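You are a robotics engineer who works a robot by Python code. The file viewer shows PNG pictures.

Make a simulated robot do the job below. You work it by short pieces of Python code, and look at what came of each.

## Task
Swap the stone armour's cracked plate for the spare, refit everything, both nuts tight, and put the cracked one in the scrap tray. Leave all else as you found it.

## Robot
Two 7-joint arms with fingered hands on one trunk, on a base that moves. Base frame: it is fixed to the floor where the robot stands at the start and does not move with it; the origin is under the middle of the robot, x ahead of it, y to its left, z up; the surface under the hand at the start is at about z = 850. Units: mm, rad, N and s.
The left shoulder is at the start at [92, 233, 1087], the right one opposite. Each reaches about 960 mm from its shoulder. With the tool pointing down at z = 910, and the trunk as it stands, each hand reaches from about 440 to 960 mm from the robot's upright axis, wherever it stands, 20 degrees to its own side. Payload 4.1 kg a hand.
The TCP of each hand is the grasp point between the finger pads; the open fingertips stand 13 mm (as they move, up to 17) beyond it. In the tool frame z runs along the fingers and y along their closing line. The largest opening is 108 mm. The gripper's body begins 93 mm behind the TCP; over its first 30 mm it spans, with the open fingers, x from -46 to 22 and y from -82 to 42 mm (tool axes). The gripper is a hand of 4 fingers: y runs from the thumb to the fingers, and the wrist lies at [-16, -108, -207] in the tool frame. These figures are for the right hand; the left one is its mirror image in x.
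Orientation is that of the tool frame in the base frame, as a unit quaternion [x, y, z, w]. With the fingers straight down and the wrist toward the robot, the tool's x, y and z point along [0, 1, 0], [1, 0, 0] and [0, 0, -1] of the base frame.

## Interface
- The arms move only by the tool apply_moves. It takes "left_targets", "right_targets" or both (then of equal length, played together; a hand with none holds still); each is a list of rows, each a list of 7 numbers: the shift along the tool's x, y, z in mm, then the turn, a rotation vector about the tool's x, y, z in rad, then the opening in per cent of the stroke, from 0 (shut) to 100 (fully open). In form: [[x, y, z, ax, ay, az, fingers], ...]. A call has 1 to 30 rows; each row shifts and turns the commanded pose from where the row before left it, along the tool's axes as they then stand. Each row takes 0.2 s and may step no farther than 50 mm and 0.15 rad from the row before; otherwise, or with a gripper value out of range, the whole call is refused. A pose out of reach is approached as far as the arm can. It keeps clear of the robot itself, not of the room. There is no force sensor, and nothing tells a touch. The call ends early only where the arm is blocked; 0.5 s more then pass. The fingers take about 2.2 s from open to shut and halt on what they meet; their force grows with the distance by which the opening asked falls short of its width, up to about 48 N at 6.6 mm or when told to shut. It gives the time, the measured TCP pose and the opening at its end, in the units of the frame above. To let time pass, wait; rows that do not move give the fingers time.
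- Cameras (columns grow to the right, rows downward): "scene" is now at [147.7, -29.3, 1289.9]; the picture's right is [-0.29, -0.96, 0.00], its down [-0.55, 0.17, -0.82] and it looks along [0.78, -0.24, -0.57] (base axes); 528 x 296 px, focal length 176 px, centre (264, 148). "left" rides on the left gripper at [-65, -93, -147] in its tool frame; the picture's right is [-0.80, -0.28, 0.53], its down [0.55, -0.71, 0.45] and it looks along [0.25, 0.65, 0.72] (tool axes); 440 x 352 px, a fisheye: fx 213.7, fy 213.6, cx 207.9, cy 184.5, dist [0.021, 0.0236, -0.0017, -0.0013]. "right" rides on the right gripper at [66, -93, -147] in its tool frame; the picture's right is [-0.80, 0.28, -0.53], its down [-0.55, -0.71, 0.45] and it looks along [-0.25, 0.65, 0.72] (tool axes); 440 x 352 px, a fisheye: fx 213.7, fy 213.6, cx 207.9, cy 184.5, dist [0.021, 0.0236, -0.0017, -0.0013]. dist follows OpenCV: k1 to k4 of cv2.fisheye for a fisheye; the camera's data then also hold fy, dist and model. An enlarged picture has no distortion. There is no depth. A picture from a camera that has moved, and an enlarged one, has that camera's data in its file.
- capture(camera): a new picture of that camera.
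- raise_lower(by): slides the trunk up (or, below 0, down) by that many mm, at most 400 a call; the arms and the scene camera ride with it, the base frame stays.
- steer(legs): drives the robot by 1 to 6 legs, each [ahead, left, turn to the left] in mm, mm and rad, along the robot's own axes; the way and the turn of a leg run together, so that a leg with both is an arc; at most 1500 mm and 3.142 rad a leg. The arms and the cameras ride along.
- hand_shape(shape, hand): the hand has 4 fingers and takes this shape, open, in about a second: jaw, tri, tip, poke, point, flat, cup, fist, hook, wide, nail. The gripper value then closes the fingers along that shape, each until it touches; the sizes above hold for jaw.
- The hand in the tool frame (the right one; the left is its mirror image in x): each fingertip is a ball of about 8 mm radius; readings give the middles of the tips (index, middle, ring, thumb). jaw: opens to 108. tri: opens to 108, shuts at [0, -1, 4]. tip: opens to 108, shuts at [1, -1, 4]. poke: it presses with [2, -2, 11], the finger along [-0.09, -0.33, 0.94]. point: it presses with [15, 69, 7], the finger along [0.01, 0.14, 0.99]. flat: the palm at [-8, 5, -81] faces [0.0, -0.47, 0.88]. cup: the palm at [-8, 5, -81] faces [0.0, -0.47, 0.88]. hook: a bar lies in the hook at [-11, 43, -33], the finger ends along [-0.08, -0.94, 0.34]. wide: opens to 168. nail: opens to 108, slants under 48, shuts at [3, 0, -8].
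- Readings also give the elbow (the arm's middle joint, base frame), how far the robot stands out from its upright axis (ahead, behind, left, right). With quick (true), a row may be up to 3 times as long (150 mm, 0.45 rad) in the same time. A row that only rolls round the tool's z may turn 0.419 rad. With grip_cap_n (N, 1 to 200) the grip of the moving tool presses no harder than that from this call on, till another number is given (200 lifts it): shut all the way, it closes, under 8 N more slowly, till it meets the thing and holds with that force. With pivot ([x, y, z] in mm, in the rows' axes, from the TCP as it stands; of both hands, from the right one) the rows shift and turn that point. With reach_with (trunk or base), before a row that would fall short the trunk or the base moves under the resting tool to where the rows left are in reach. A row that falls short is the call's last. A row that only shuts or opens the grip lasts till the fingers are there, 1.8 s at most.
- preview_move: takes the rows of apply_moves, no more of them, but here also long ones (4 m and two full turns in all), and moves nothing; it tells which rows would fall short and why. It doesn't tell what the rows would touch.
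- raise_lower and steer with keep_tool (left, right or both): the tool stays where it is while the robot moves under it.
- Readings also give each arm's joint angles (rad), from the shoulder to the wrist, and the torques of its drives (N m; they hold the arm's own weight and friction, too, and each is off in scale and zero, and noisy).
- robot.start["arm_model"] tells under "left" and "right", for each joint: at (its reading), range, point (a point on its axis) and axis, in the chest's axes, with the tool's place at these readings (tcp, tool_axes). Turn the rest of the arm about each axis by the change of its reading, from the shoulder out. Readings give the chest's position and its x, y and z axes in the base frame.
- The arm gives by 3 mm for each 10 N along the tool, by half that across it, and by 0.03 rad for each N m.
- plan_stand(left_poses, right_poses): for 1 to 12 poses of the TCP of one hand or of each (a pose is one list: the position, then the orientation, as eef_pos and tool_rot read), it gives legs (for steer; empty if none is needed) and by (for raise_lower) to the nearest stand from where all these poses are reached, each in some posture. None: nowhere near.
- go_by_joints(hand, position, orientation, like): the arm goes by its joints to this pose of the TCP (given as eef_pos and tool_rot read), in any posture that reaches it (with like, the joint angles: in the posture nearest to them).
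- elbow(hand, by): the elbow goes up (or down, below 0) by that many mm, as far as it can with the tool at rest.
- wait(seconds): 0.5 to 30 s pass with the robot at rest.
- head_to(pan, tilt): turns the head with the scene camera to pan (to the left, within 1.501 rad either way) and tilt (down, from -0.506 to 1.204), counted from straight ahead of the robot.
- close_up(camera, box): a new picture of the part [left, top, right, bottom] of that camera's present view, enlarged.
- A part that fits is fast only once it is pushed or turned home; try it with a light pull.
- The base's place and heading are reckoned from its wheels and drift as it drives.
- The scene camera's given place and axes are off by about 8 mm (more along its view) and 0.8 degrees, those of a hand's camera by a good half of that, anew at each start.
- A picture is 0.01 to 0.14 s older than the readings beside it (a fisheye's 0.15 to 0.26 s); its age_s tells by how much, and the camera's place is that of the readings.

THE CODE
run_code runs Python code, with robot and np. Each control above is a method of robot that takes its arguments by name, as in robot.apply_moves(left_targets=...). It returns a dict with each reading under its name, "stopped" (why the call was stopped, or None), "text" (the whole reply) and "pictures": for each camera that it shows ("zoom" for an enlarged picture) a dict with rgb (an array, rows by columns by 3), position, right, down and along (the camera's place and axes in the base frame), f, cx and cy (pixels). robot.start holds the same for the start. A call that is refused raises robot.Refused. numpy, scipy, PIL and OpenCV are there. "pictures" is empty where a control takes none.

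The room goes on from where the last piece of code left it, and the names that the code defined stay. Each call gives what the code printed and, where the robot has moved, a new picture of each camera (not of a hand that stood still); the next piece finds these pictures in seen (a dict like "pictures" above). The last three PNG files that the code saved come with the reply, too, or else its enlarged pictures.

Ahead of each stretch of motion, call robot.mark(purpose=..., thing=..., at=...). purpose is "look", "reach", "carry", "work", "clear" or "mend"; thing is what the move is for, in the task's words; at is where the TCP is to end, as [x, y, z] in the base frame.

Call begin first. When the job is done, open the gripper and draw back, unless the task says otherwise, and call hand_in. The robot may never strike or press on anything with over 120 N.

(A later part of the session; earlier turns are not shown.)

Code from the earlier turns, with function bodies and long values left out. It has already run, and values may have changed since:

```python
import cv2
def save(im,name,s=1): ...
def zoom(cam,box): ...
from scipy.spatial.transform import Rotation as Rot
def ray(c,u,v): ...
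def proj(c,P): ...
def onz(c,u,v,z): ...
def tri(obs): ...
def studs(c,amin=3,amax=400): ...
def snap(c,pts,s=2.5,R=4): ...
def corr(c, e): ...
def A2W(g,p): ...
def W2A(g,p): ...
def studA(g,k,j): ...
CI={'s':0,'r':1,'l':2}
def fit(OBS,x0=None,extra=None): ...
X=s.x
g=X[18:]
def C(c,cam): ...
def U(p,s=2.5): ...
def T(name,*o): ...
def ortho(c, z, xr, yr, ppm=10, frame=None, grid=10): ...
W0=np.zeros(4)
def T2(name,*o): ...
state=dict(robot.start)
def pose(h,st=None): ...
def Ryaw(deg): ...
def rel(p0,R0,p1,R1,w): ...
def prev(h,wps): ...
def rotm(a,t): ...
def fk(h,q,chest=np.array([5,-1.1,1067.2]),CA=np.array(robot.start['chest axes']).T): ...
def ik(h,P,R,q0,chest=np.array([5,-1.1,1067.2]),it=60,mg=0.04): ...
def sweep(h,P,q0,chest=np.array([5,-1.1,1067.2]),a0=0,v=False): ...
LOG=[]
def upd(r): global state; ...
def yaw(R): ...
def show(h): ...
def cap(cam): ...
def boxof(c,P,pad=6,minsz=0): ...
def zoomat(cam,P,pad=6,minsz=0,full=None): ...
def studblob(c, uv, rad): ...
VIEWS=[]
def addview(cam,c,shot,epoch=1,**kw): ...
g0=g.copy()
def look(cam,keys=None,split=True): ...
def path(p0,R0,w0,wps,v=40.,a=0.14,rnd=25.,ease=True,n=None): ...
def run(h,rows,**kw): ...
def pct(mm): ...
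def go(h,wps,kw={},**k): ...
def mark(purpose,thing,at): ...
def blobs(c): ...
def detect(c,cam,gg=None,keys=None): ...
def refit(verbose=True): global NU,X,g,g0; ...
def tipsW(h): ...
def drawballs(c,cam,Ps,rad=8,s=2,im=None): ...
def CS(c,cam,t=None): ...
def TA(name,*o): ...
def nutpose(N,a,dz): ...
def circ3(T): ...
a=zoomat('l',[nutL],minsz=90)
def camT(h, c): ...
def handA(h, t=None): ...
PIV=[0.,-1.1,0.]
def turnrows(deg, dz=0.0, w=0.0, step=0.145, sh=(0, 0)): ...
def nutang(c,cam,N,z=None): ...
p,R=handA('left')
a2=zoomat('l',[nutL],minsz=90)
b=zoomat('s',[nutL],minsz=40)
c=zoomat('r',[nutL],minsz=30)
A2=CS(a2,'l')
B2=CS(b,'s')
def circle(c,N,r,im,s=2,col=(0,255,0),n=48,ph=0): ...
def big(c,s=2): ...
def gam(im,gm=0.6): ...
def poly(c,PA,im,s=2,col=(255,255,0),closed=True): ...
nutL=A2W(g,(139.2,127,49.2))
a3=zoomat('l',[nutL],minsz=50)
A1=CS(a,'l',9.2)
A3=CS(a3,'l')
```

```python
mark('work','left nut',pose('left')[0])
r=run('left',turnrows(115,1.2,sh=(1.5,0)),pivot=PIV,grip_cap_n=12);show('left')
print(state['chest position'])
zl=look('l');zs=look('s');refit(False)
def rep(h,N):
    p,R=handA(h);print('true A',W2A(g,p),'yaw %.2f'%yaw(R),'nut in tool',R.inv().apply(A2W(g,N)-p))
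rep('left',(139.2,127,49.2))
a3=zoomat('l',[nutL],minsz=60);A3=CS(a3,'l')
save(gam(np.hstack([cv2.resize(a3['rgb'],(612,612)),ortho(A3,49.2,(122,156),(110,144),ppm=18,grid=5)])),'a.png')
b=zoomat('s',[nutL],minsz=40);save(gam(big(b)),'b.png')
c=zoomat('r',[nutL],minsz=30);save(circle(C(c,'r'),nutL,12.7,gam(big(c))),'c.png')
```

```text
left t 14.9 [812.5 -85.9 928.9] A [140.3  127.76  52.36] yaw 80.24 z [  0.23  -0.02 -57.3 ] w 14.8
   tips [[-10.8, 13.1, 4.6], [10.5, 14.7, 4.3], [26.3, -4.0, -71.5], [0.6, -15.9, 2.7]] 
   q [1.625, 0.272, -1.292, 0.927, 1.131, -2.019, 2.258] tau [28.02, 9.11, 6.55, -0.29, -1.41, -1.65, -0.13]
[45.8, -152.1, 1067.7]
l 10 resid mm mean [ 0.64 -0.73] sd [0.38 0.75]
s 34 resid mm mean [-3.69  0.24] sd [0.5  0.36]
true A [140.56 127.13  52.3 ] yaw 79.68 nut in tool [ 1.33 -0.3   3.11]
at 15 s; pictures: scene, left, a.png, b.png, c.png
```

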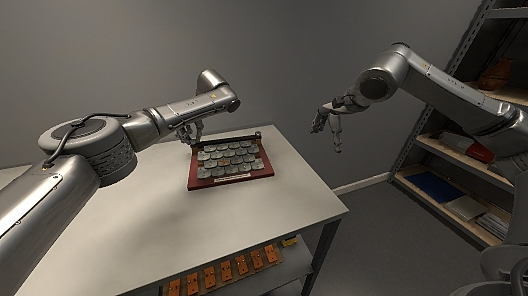

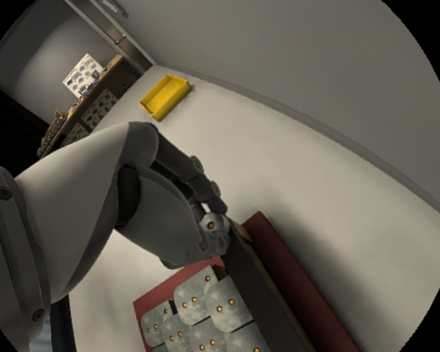

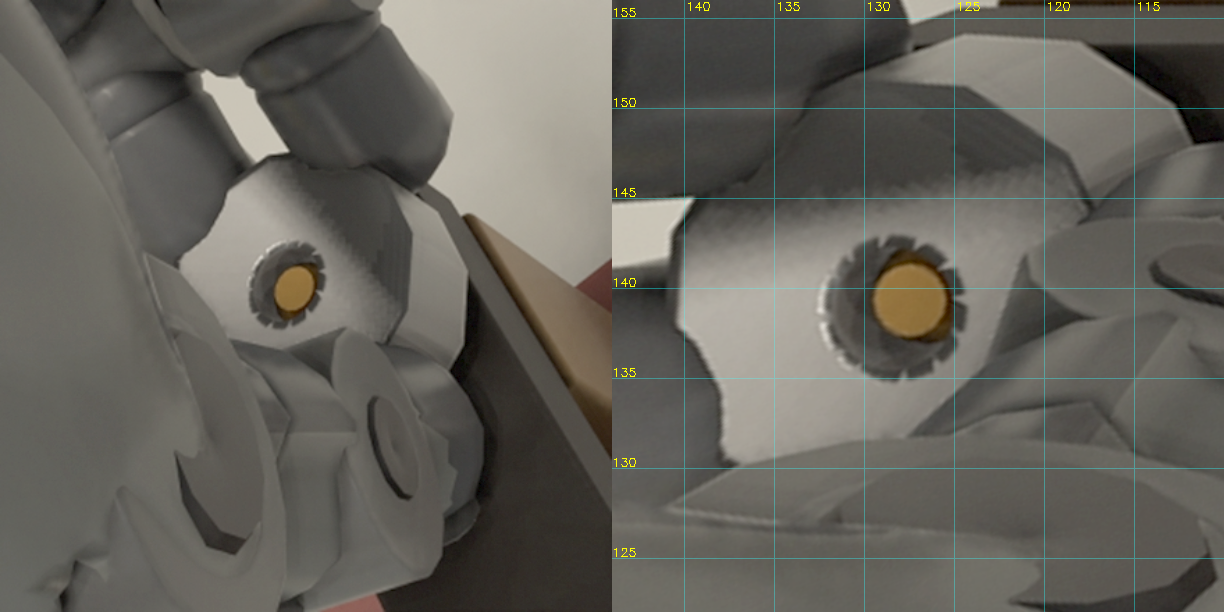

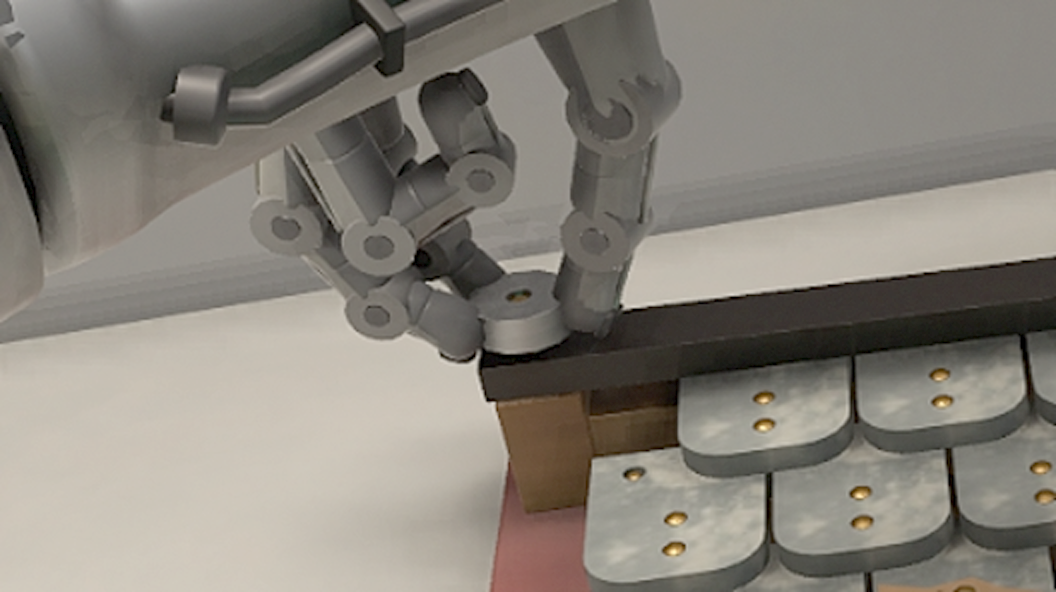

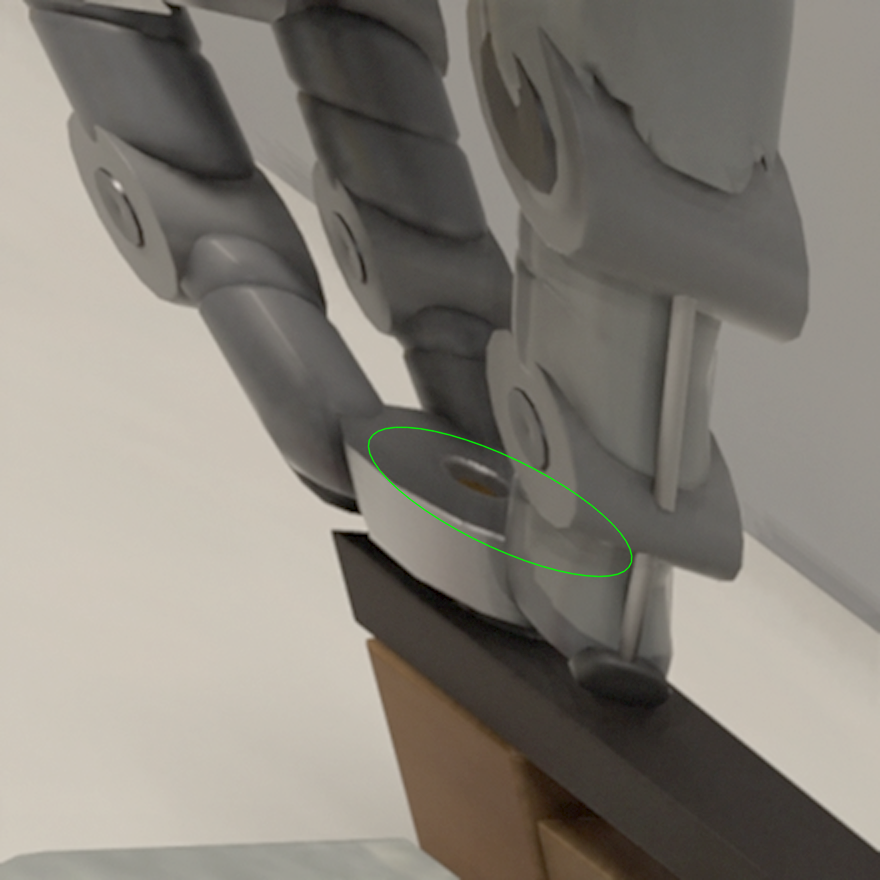

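```python
EPO={0:g0[[0,1,3]].copy(),1:np.array([665.55,-205.96,-3.074/57.3])};EPOCH=2;EPO[2]=EPO[1].copy();ZA=876.54
X[:18]=(np.array([[-3.78,3.8,2.29,0.48,0.15,-0.22],[1.75,-4.09,-2.69,-0.02,-0.36,-0.3],[-3.05,4.77,4.88,0.05,0.05,0.14]])/[1,1,1,57.3,57.3,57.3]).ravel()
for v in VIEWS:
    if v['shot'][1]==14.9:v['epoch']=2
DIM=np.array([46,38,8.02,13.])
def G(e,z=None):return np.r_[e[0],e[1],ZA if z is None else z,e[2],DIM]
def prep(v):
    if 'PA' not in v:
        v['PA']=np.array([studA(G(EPO[0]),k,j) for k,j,q,rad in v['pts']]);v['Q']=np.array([q for k,j,q,rad in v['pts']]);v['sg']=0.2+np.array([rad for k,j,q,rad in v['pts']])[:,None]/3*0.12
        M=np.array([v['c'][k] for k in ('right','down','along')]).T;Uu,_,Vt=np.linalg.svd(M);v['M']=Uu@Vt
    return v
def vres(v,e,ep,z):
    c=v['c'];M=v['M'];pos=c['position']+M@e[:3];M2=M@Rot.from_rotvec(e[3:]).as_matrix()
    cs,sn=np.cos(ep[2]),np.sin(ep[2]);P=v['PA']@np.array([[cs,sn,0],[-sn,cs,0],[0,0,1]])+[ep[0],ep[1],z]
    Y=(P-pos)@M2
    return ((Y[:,:2]/Y[:,2:]*c['f']+[c['cx'],c['cy']]-v['Q'])/v['sg']).ravel()
NUS=np.array([.4,.4,.3,.0012,.0012,.0012]);ZPRI=None
def refit(verbose=True,local=False):
    global g,ZA
    V=[prep(v) for v in VIEWS if not local or v['epoch']==EPOCH]
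    shots=sorted({v['shot'] for v in V});eps=sorted({v['epoch'] for v in V});ns=len(shots);o1=19+3*len(eps)
    x0=np.r_[X[:18],ZA,np.concatenate([EPO[e] for e in eps]),np.concatenate([NU.get(s,np.zeros(6)) for s in shots])]
    sc=np.r_[[1,1,1,.003,.003,.003]*3,1,[1,1,.003]*len(eps),np.tile(NUS,ns)]
    pm=np.r_[np.zeros(18),ZPRI[0] if ZPRI else ZA,x0[19:o1],np.zeros(6*ns)]
    ps=np.r_[[5]*3,[.008]*3,([2.8]*3+[.0045]*3)*2,ZPRI[1] if ZPRI else 100,[100,100,1]*len(eps),np.tile(NUS,ns)]
    if local:pm[:19]=x0[:19];ps[:19]=sc[:19]*1e-3
    x=x0.copy()
    for it in range(4):
        Hh=np.diag(1/ps**2);bb=-(x-pm)/ps**2;chi=[]
        for v in V:
            o=6*CI[v['cam']];i=o1+6*shots.index(v['shot']);k=19+3*eps.index(v['epoch'])
            y=np.r_[x[o:o+6]+x[i:i+6],x[k:k+3],x[18]];f=lambda y:vres(v,y[:6],y[6:9],y[9]);r0=f(y)
            J=np.stack([(f(y+np.eye(10)[n]*1e-5)-r0)/1e-5 for n in range(10)],1);J=np.hstack([J[:,:6],J])
            w=1/np.sqrt(1+(r0/2)**2) if it else np.ones(len(r0));idx=np.r_[o:o+6,i:i+6,k:k+3,18]
            Hh[np.ix_(idx,idx)]+=J.T@(J*w[:,None]);bb[idx]-=J.T@(w*r0);chi.append(r0)
        x+=np.linalg.solve(Hh,bb)
    X[:18]=x[:18];ZA=x[18]
    for n,e in enumerate(eps):EPO[e]=x[19+3*n:22+3*n].copy()
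    NU.update(dict(zip(shots,x[o1:].reshape(-1,6))));g=G(EPO[EPOCH])
    if verbose:
        sd=np.sqrt(np.diag(np.linalg.inv(Hh)));print(X[:18].reshape(3,6)*[1,1,1,57.3,57.3,57.3],'z',ZA,'sd',sd[18],sd[o1-3:o1]*[1,1,57.3],'rms',np.sqrt(np.mean(np.concatenate(chi)**2)))
        for e in eps[-4:]:print('  epoch',e,EPO[e]*[1,1,57.3])
        for s in shots:
            if s[1]==state['time']:print('  ',s,NU[s]*[1,1,1,57.3,57.3,57.3])
def addview(cam,c,shot,**kw):
    d=detect(c,cam,**kw)
    if len(d)>=3: VIEWS.append(dict(cam=cam,c={k:v for k,v in c.items() if k!='rgb'},shot=(cam,shot),epoch=EPOCH,pts=d))
    return len(d)
def reg(cams='slr',new=True,glob=False):
    global EPOCH
    VIEWS[:]=[v for v in VIEWS if v['shot'][1]!=state['time']]
    if new:EPO[EPOCH+1]=EPO[EPOCH].copy();EPOCH+=1
    out={c:look(c) for c in cams};refit(glob,local=not glob)
    print('board',EPO[EPOCH]*[1,1,57.3],{c:sum(len(v['pts']) for v in VIEWS if v['shot']==(c,state['time'])) for c in cams});return out
g=G(EPO[2]);NU.clear()
o=reg(new=False,glob=True);rep('left',(139.2,127,49.2))
print(state['robot x, y, heading'])
```

```text
[[-3.96  3.49  2.03  0.48  0.21 -0.17]
 [ 1.82 -3.56 -3.    0.01 -0.31 -0.22]
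 [-3.59  4.1   4.92  0.14  0.11  0.26]] z 877.0022650366592 sd 1.8468038549659622 [0.42 0.46 0.13] rms 0.3779544433805862
  epoch 0 [ 664.53 -207.51   -3.13]
  epoch 1 [ 665.47 -206.38   -3.17]
  epoch 2 [ 666.5  -203.89   -2.7 ]
   ('l', 14.9) [-0.33 -0.24  0.    0.13 -0.01  0.19]
   ('r', 14.9) [ 0.09  0.14  0.04  0.12  0.03 -0.05]
   ('s', 14.9) [ 0.08 -0.06  0.07  0.03 -0.03 -0.04]
board [ 666.5  -203.89   -2.7 ] {'s': 34, 'l': 10, 'r': 34}
true A [140.3  125.37  52.38] yaw 80.04 nut in tool [1.31 1.48 3.17]
[40.8, -149.7, 0.003]
at 15 s; pictures: 123_zoom.png, 125_zoom.png, 126_zoom.png
```

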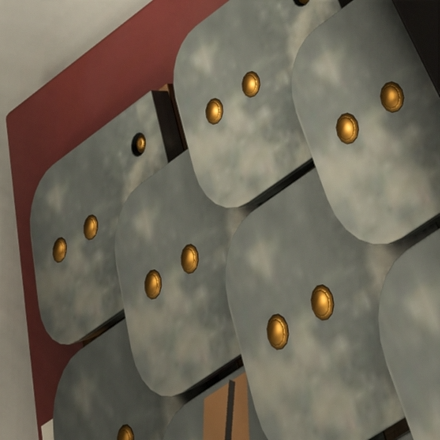

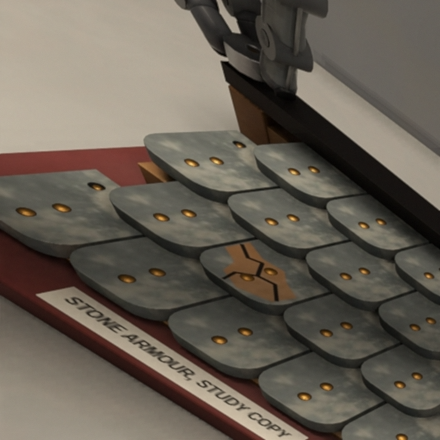

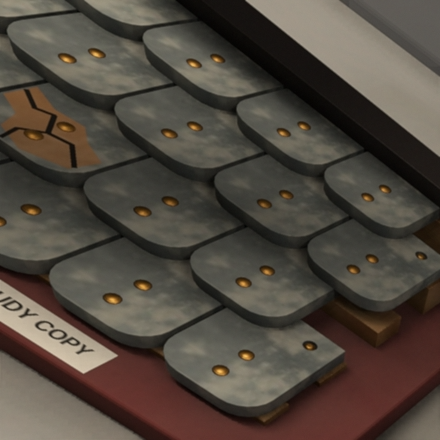

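```python
NA={'left':np.array([139.2,127.]),'right':np.array([139.2,-127.])}
def nutW(h,rise=0.):return A2W(g,(*NA[h],49.2+rise))
def swing(h,to,rise,op=42,step=0.24,up=2.2):
    p,R=pose(h);a0=yaw(R);N=nutW(h,rise)
    n=int(np.ceil(abs(np.radians(to-a0))/step))+1;wt=np.ones(n);wt[0]=.6;wt[-1]=.4;s=np.cumsum(wt)/wt.sum()
    P1=N+[0,0,up]-Ryaw(to).apply(PIV);d=P1-p;rows=[[0,0,0,0,0,0,pct(op)]];pp,RR=p,R
    Rt=Ryaw(to);tilt=(Rot.from_euler('z',to-a0,degrees=True)*R).inv()*Rt
    for k in s:
        R1=Rot.from_euler('z',(to-a0)*k,degrees=True)*R*Rot.from_rotvec(tilt.as_rotvec()*k);p1=p+d*k
        rows.append([float(x) for x in rel(pp,RR,p1,R1,pct(op))]);pp,RR=p1,R1
    mark('reach',h+' nut',P1);r=run(h,rows,quick=True);p,R=pose(h);print('swing err',p-P1,yaw(R)-to,R.apply([0,0,1])[:2]*57.3,'w',state[h+'_width'],'chest',state['chest position'])
    return P1
P1=swing('left',-85,2.0);show('left')
o=reg(glob=True);rep('left',(139.2,127,51.2))
def nutpic(h,rise,name='a.png'):
    N=nutW(h,rise);a=zoomat(h[0],[N],minsz=60);A3=CS(a,h[0]);b=zoomat('s',[N],minsz=40);B3=CS(b,'s')
    cx,cy=NA[h]
    im=np.hstack([cv2.resize(a['rgb'],(440,440)),ortho(A3,49.2+rise,(cx-20,cx+20),(cy-20,cy+20),ppm=11,grid=5),cv2.resize(circle(B3,N,12.7,big(b,2))[:,232:232+592],(440,440))])
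    save(gam(im),name);return a,b
_=nutpic('left',2.0)
```

```text
swing err [0.08 1.18 0.9 ] -0.07069297950592102 [-0.23 -0.01] w 43.1 chest [44.4, -151.3, 1068.5]
left t 20.2 [811.7 -83.5 931.3] A [139.37 127.09  54.3 ] yaw -85.07 z [ -0.23  -0.01 -57.3 ] w 43.1
   tips [[-10.1, 28.7, 4.0], [9.0, 29.7, 4.4], [26.6, -7.3, -59.9], [1.5, -30.0, 3.1]] 
   q [1.508, 0.611, -1.056, 1.026, 1.944, -1.302, -0.796] tau [29.43, 7.64, 8.94, 0.87, -0.6, 0.54, 0.03]
[[-4.13  3.43  2.22  0.48  0.22 -0.17]
 [ 1.75 -3.67 -2.97  0.   -0.29 -0.24]
 [-3.44  4.03  5.04  0.13  0.08  0.27]] z 877.0254893387613 sd 1.845197902059483 [0.44 0.45 0.14] rms 0.40067287733610085
  epoch 0 [ 664.69 -207.5    -3.13]
  epoch 1 [ 665.57 -206.43   -3.17]
  epoch 2 [ 666.67 -203.81   -2.7 ]
  epoch 3 [ 666.74 -203.58   -2.83]
   ('l', 20.2) [ 0.68 -0.18  0.33 -0.02 -0.04  0.01]
   ('r', 20.2) [-0.28 -0.01  0.05 -0.02  0.04 -0.04]
   ('s', 20.2) [-0.28 -0.07  0.27  0.01 -0.02  0.03]
board [ 666.74 -203.58   -2.83] {'s': 34, 'l': 34, 'r': 32}
true A [138.45 126.9   53.81] yaw -85.05 nut in tool [0.77 0.   2.6 ]
at 20 s; pictures: scene, left, a.png
```

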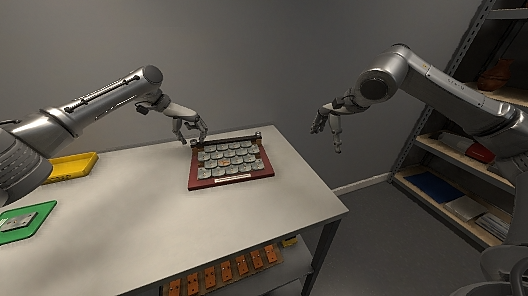

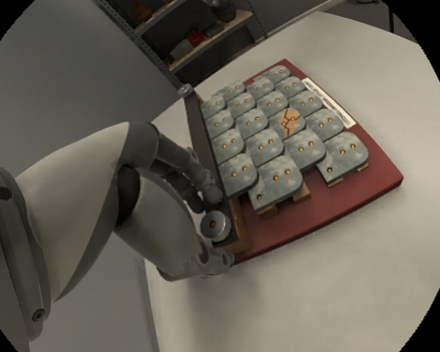

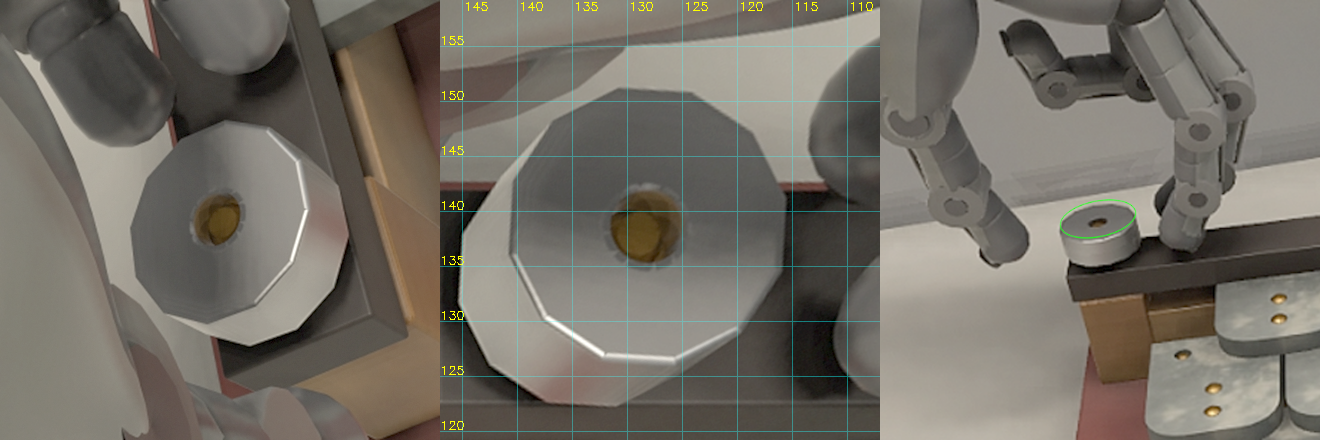

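```python
def nutoff(h,rise):
    p,R=handA(h);return R.inv().apply(nutW(h,rise)-p)
def stroke(h,deg,rise,dz,cap=10,up=1.8,step=0.11):
    e=nutoff(h,rise)-np.array([PIV[0],PIV[1],up])
    mark('work',h+' nut',pose(h)[0])
    run(h,[[float(e[0]),float(e[1]),float(e[2]),0,0,0,pct(33)],[0,0,0,0,0,0,0]],grip_cap_n=cap);w0=state[h+'_width']
    r=run(h,turnrows(deg,dz,step=step),pivot=PIV);print('corr',e,'w',w0,state[h+'_width'],'chest',state['chest position'],'q',state[h+'_joint angles']);return r
def depth(h,rise):
    N=nutW(h,rise);a=zoomat(h[0],[N],minsz=36);A3=CS(a,h[0]);cx,cy=NA[h]
    return gam(ortho(A3,49.2+rise,(cx-7,cx+7),(cy-7,cy+7),ppm=30,grid=1))
d0=depth('left',0.5)
stroke('left',150,0.5,1.0);show('left')
o=reg();rep('left',(139.2,127,50.2));_=nutpic('left',1.0)
save(np.hstack([d0,depth('left',1.0)]),'b.png')
```

```text
corr [0.77 1.1  2.3 ] w 19.7 18.6 chest [43.0, -152.4, 1067.4] q [1.7, 0.414, -1.501, 1.18, 1.276, -1.82, 2.176]
left t 28.0 [811.2 -81.8 929.4] A [138.28 128.76  52.37] yaw 64.82 z [ -0.17   0.27 -57.3 ] w 18.6
   tips [[-10.2, 14.8, 4.5], [9.9, 13.4, 3.9], [27.0, -5.2, -71.5], [1.5, -18.8, 3.2]] 
   q [1.7, 0.414, -1.501, 1.18, 1.276, -1.82, 2.176] tau [28.51, 11.04, 7.54, -3.26, -2.86, 0.03, 0.36]
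board [ 666.24 -205.06   -2.84] {'s': 34, 'l': 9, 'r': 33}
true A [139.29 130.56  52.26] yaw 64.78 nut in tool [-1.28 -3.33  2.04]
at 28 s; pictures: scene, left, a.png, b.png
```

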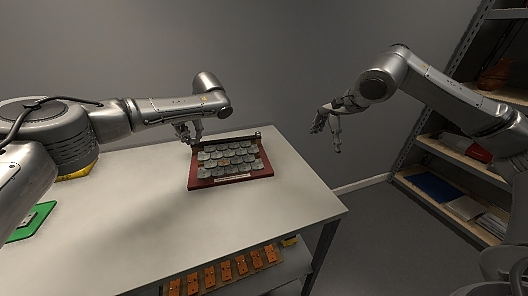

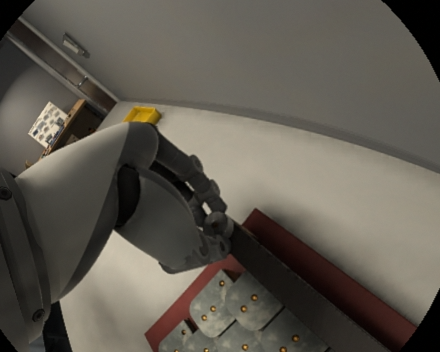

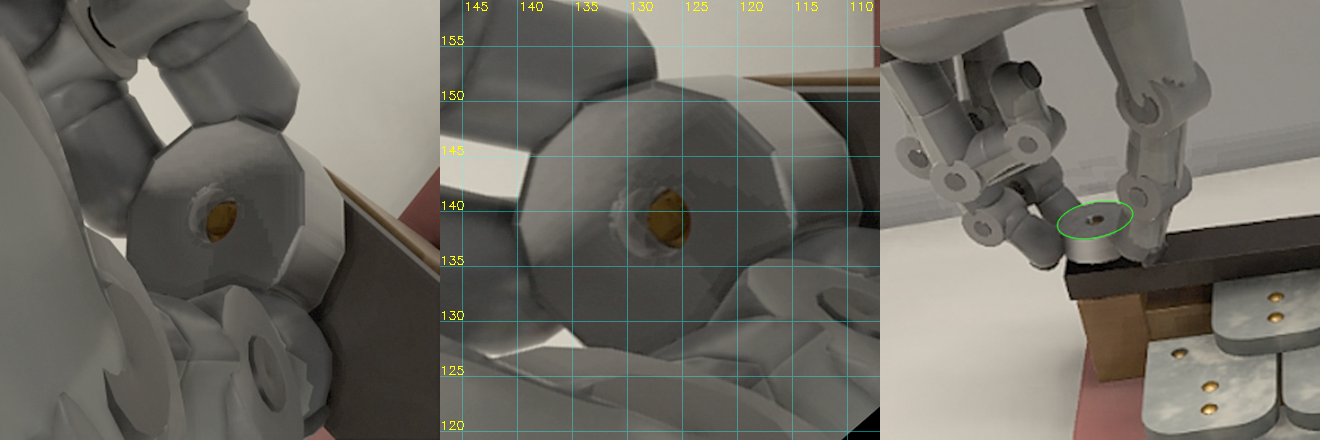

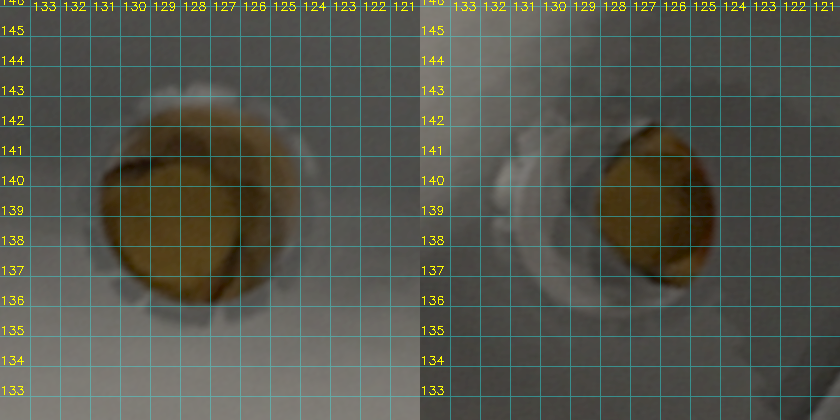

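```python
def sidepic(h,rise,name='c.png',zs=(0,2,4)):
    oc='r' if h=='left' else 'l';N=nutW(h,rise);ims=[]
    for cam,ms in ((oc,24),('s',16)):
        c=zoomat(cam,[N],minsz=ms,pad=0);cc=CS(c,cam);im=gam(big(c,2))
        for dz,col in zip(zs,((0,255,0),(255,255,0),(255,80,80))):circle(cc,nutW(h,dz),12.6,im,col=col)
        uv=(proj(cc,N)[0]*2).astype(int);sc_=np.linalg.norm(proj(cc,N+cc['right']*24)[0]-proj(cc,N)[0])*2
        M=np.float32([[330/sc_,0,330-uv[0]*330/sc_],[0,330/sc_,300-uv[1]*330/sc_]]);ims.append(cv2.warpAffine(im,M,(660,660),flags=cv2.INTER_CUBIC))
    save(np.hstack(ims),name)
sidepic('left',1.)
```

```text
at 28 s; pictures: c.png
```

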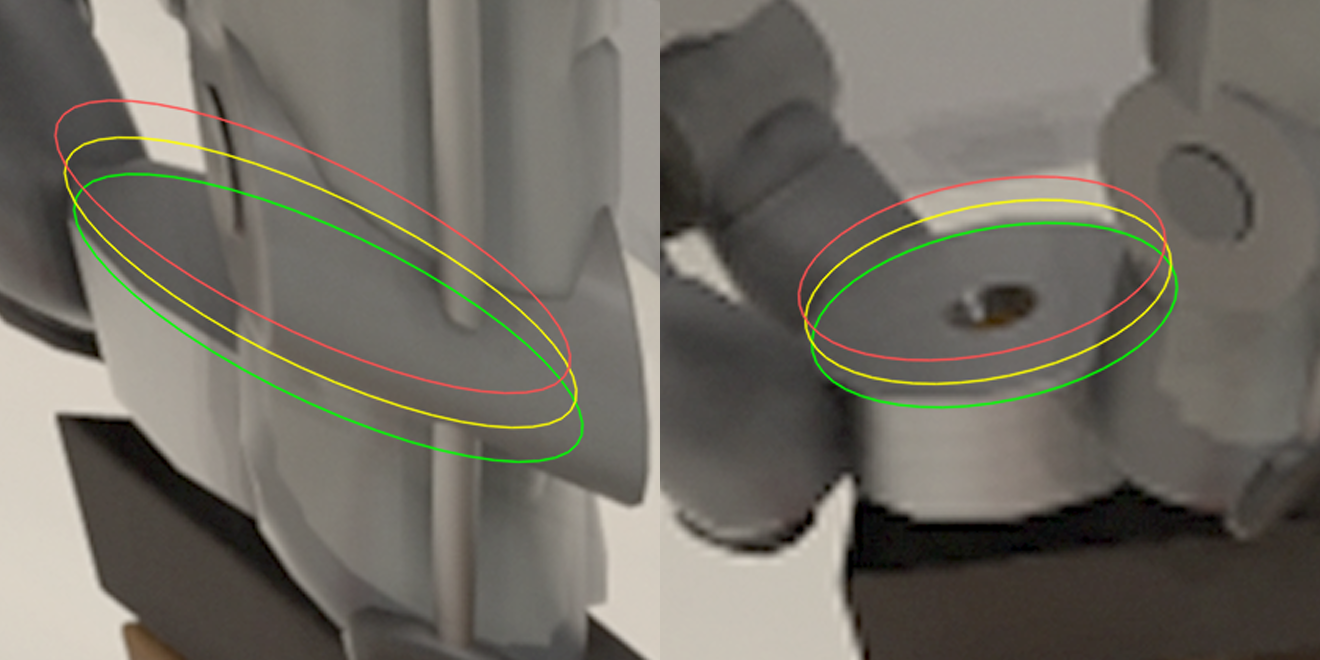

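```python
TURN={'left':311.,'right':0.}
def cycle(h,a0,deg,dz,cap=8,pitch=1.0):
    rise=TURN[h]/360*pitch
    swing(h,a0,rise,op=40);reg()
    stroke(h,deg,rise,dz,cap=cap,step=0.125);TURN[h]+=deg-3
    reg();rep(h,(*NA[h],49.2+TURN[h]/360*pitch));print('turned',TURN[h])
cycle('left',-92,160,2.2)
_=nutpic('left',1.3);sidepic('left',1.3)
```

```text
swing err [ 1.87  0.62 -1.09] 0.16712202025502165 [-0.12 -0.46] w 41.5 chest [44.6, -150.5, 1069.2]
board [ 666.57 -204.     -2.84] {'s': 34, 'l': 34, 'r': 31}
corr [-2.15 -0.48 -0.39] w 18.6 18.5 chest [45.2, -151.0, 1068.1] q [1.733, 0.407, -1.548, 1.161, 1.342, -1.806, 2.225]
board [ 666.08 -203.25   -2.6 ] {'s': 34, 'l': 11, 'r': 33}
true A [140.17 126.87  53.83] yaw 67.90 nut in tool [ 0.96 -0.19  3.33]
turned 468.0
at 40 s; pictures: scene, left, a.png, c.png
```

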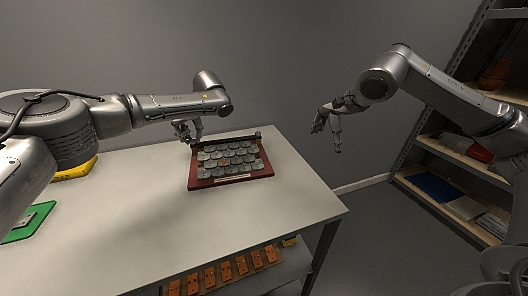

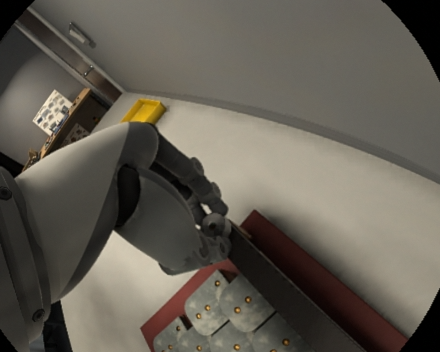

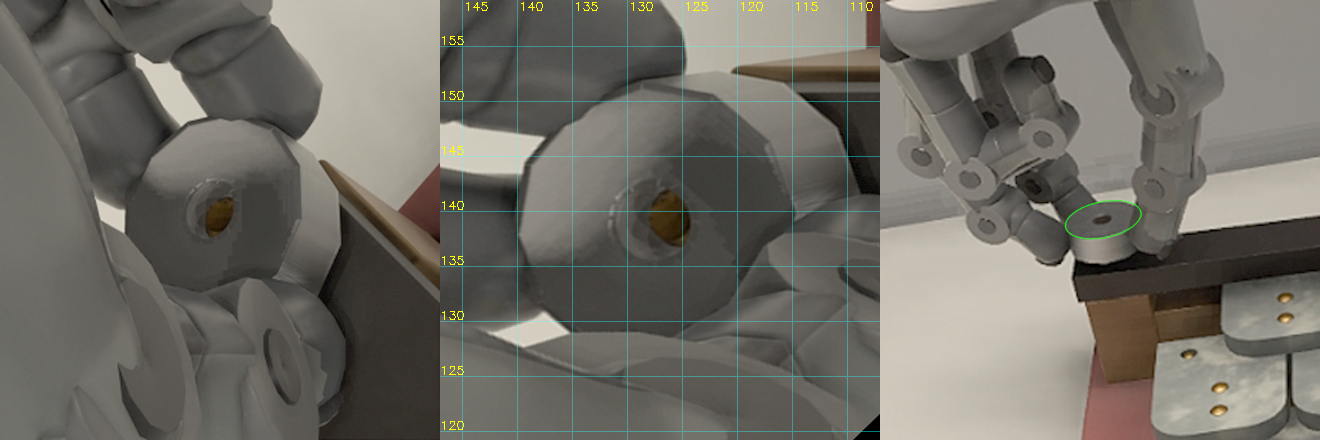

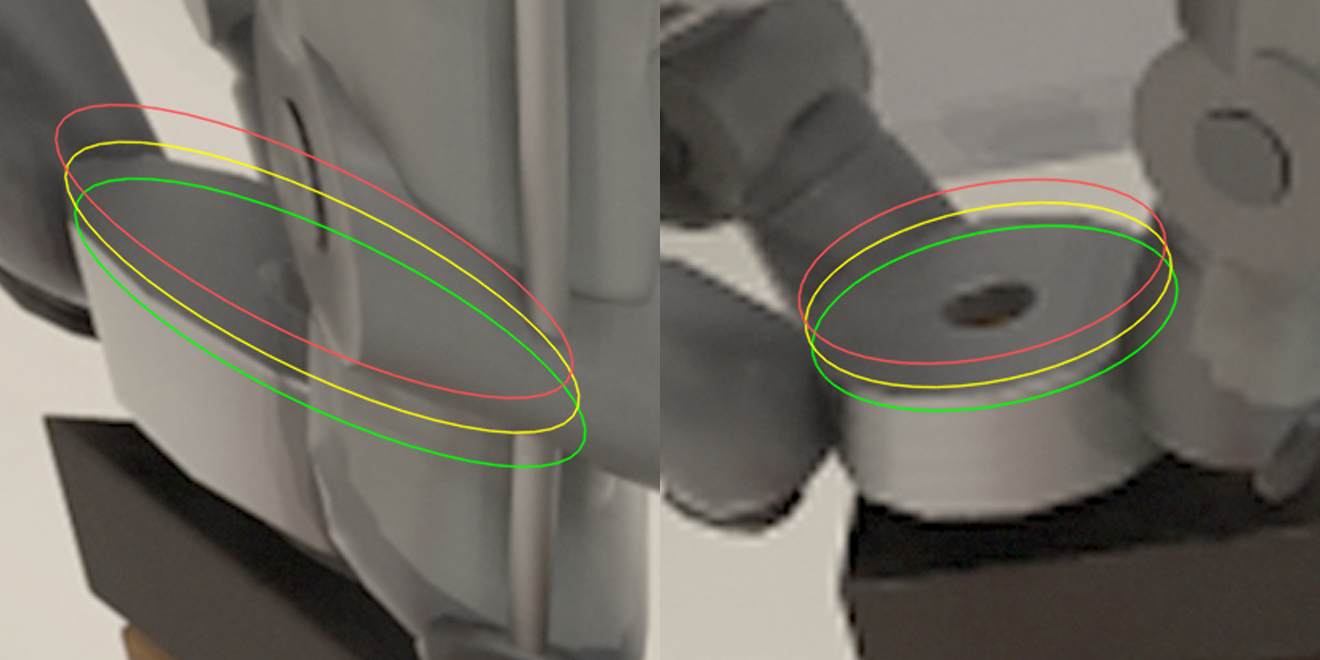

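```python
cycle('left',-92,160,3.0)
_=nutpic('left',1.8);sidepic('left',1.8)
```

```text
swing err [-1.25  0.49  0.27] 0.1663626393631148 [-0.34  0.12] w 41.8 chest [45.0, -151.0, 1065.4]
board [ 665.89 -202.87   -2.68] {'s': 34, 'l': 34, 'r': 31}
corr [0.08 0.37 0.42] w 19.3 19.4 chest [44.3, -151.0, 1065.1] q [1.768, 0.4, -1.606, 1.147, 1.396, -1.784, 2.227]
board [ 665.99 -204.09   -2.55] {'s': 34, 'l': 11, 'r': 33}
true A [139.96 128.31  53.63] yaw 68.23 nut in tool [ 0.27 -1.5   2.69]
turned 625.0
at 52 s; pictures: scene, a.png, c.png
```

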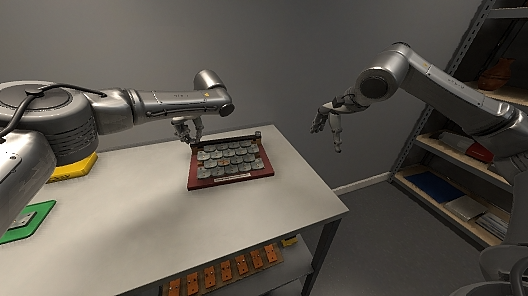

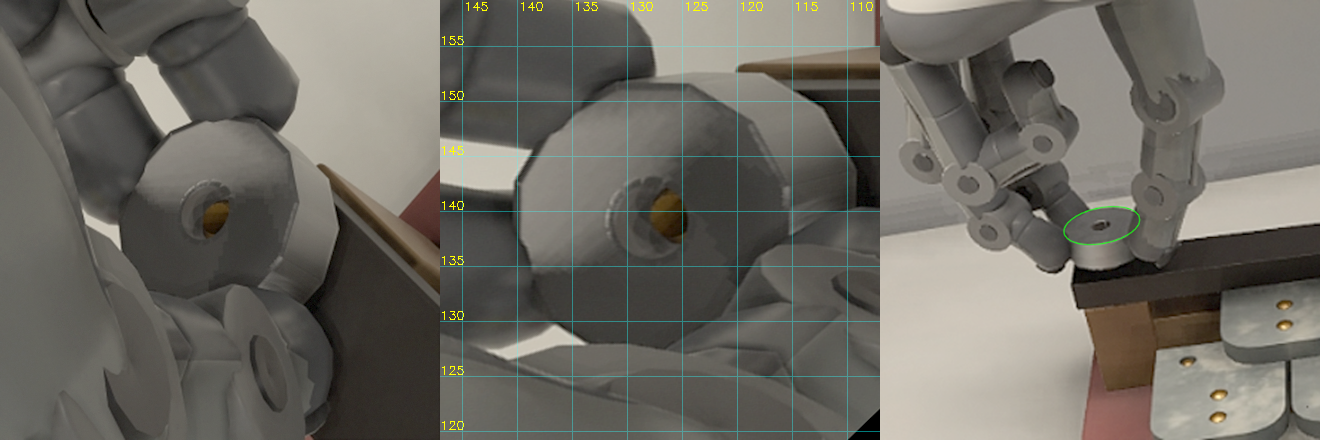

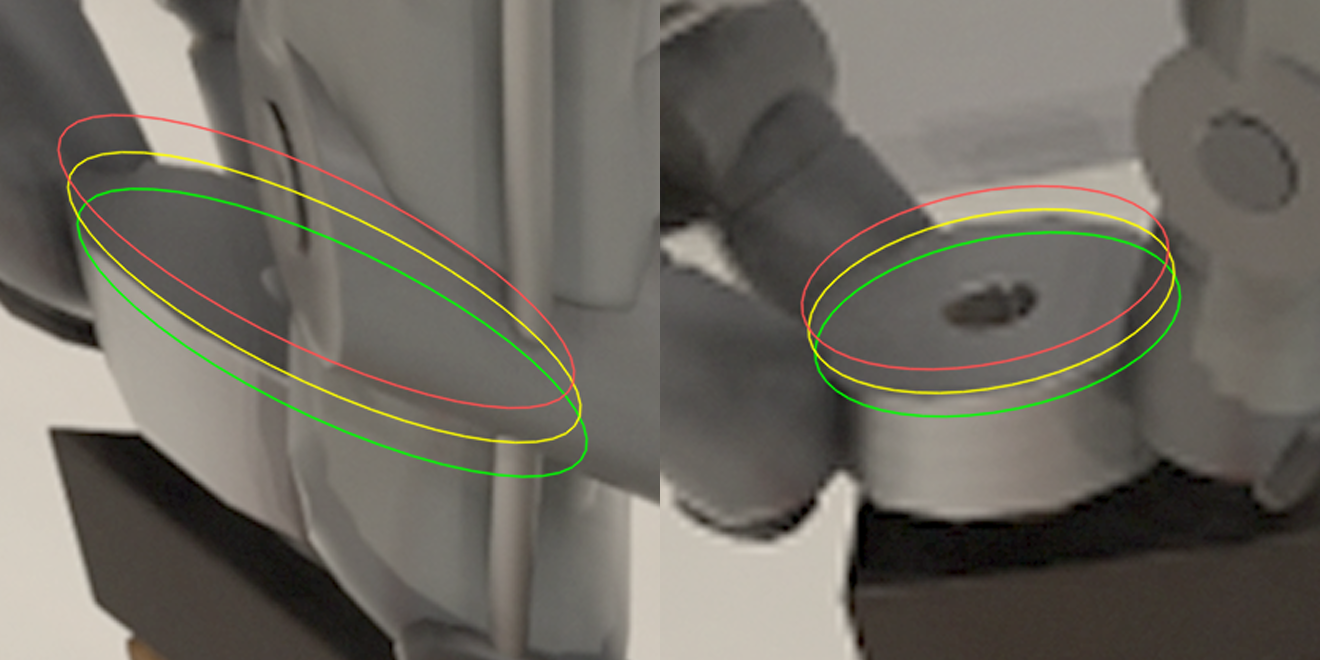

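```python
cycle('left',-92,160,3.5)
_=nutpic('left',2.2);sidepic('left',2.2)
```

```text
swing err [0.64 1.31 1.64] -0.062392359309228596 [ 0.46 -0.01] w 40.4 chest [43.7, -150.3, 1067.9]
board [ 665.75 -203.01   -2.62] {'s': 34, 'l': 34, 'r': 31}
corr [-1.19 -0.55  2.96] w 18.8 16.8 chest [44.5, -150.9, 1067.0] q [1.796, 0.403, -1.662, 1.159, 1.442, -1.744, 2.241]
board [ 665.79 -203.86   -2.56] {'s': 34, 'l': 11, 'r': 33}
true A [140.33 127.72  54.1 ] yaw 68.19 nut in tool [ 0.84 -1.06  2.72]
turned 782.0
at 63 s; pictures: scene, a.png, c.png
```

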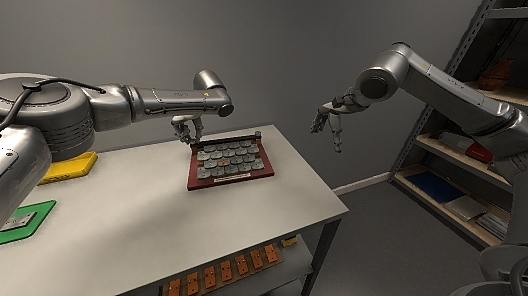

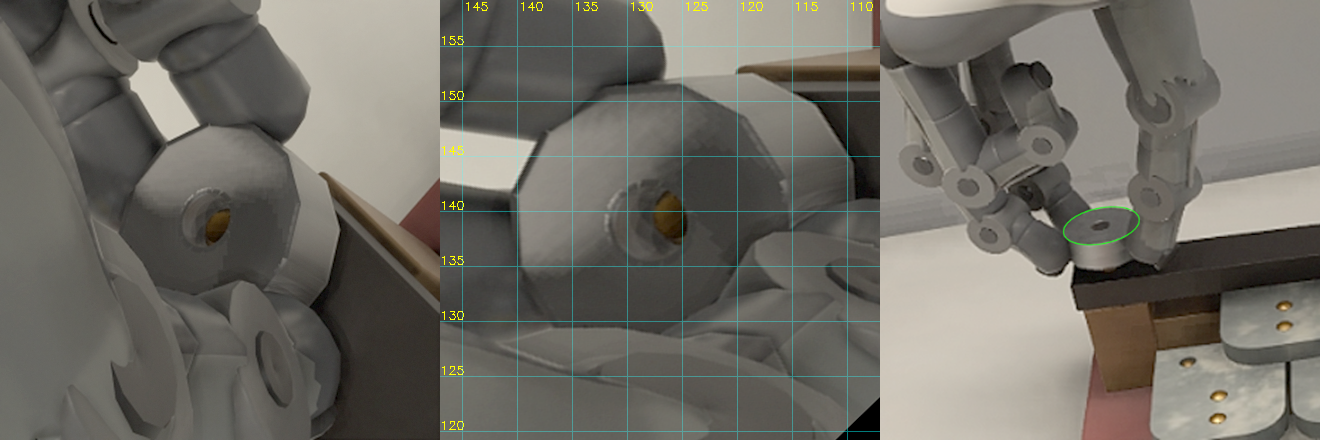

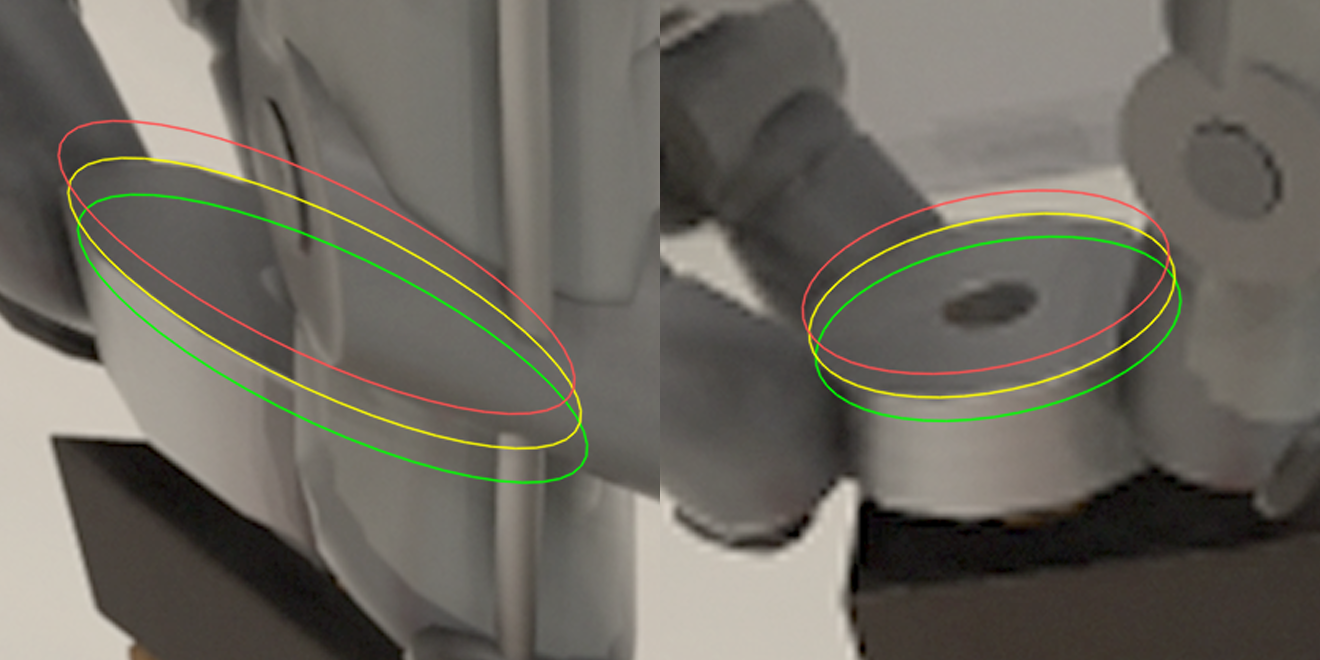

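```python
cycle('left',-92,160,3.5)
_=nutpic('left',2.6);sidepic('left',2.6,zs=(2,4,6))
```

```text
swing err [-0.29  0.12  0.8 ] -0.5201877639807861 [-0.12 -0.46] w 39.1 chest [45.3, -150.9, 1071.3]
board [ 666.32 -203.18   -2.93] {'s': 34, 'l': 34, 'r': 31}
corr [0.19 0.42 1.04] w 18.9 17.7 chest [44.4, -151.1, 1065.6] q [1.841, 0.403, -1.738, 1.162, 1.517, -1.693, 2.243]
board [ 665.93 -203.62   -2.51] {'s': 34, 'l': 11, 'r': 33}
true A [140.18 127.59  57.58] yaw 68.24 nut in tool [ 0.74 -0.88  5.77]
turned 939.0
at 75 s; pictures: scene, left, a.png, c.png
```

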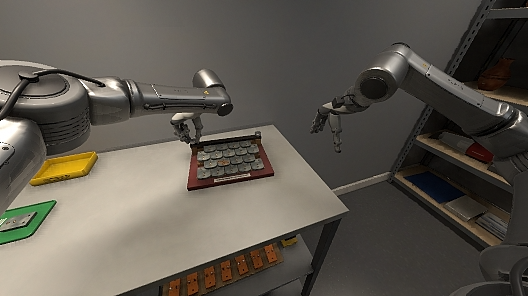

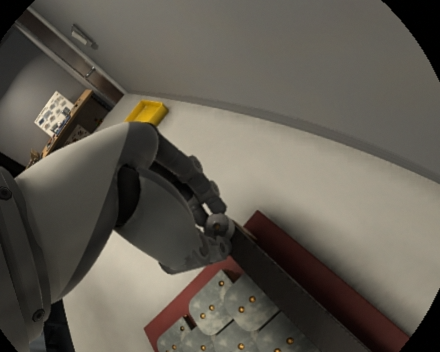

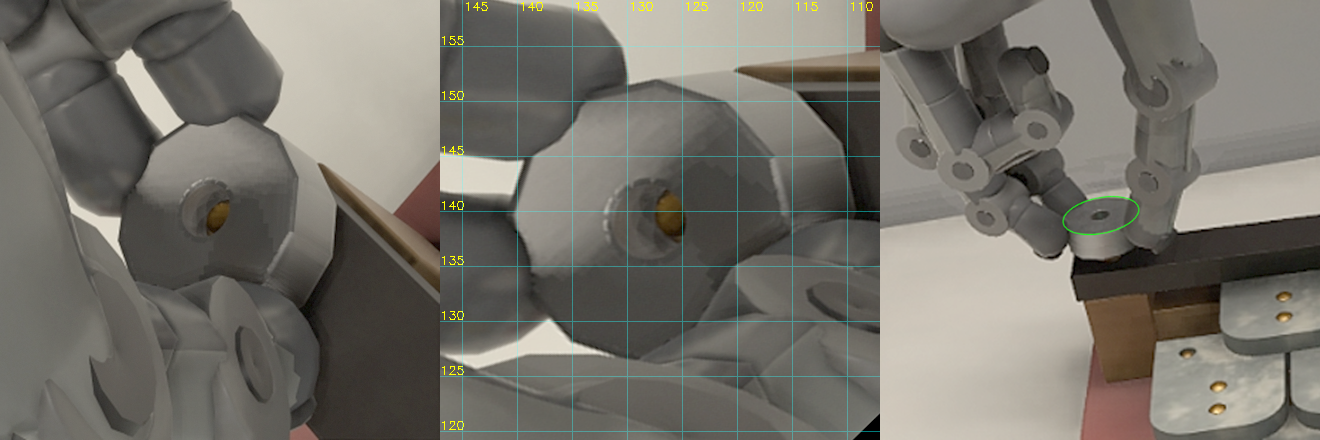

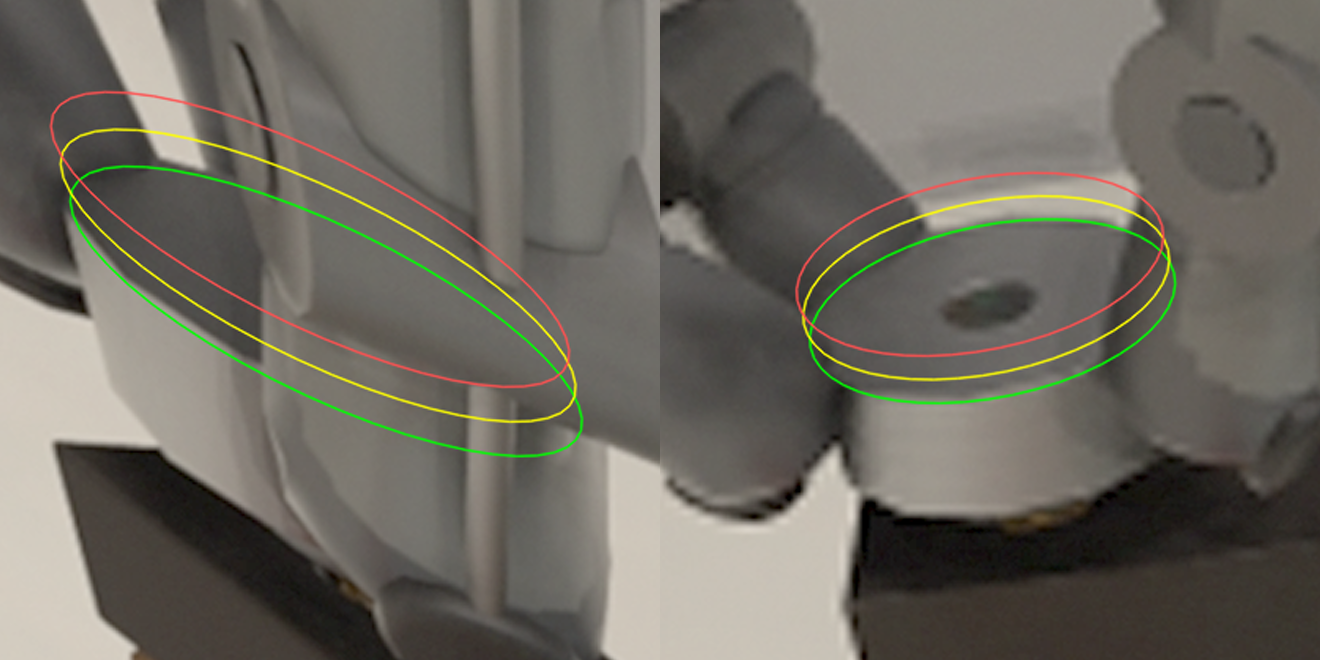

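```python
cycle('left',-92,160,3.0)
_=nutpic('left',3.0);sidepic('left',3.0,zs=(2,4,6))
```

```text
swing err [-0.01  1.14 -0.93] -0.4060787062230986 [-0.   -0.23] w 41.4 chest [44.7, -151.5, 1067.9]
board [ 665.78 -203.47   -2.6 ] {'s': 34, 'l': 34, 'r': 33}
corr [-0.5   1.02 -0.61] w 16.9 15.7 chest [44.4, -150.3, 1066.3] q [1.868, 0.4, -1.791, 1.169, 1.557, -1.653, 2.241]
board [ 665.55 -203.59   -2.54] {'s': 34, 'l': 11, 'r': 33}
true A [140.17 126.89  55.19] yaw 67.70 nut in tool [ 0.96 -0.21  2.95]
turned 1096.0
at 86 s; pictures: scene, a.png, c.png
```

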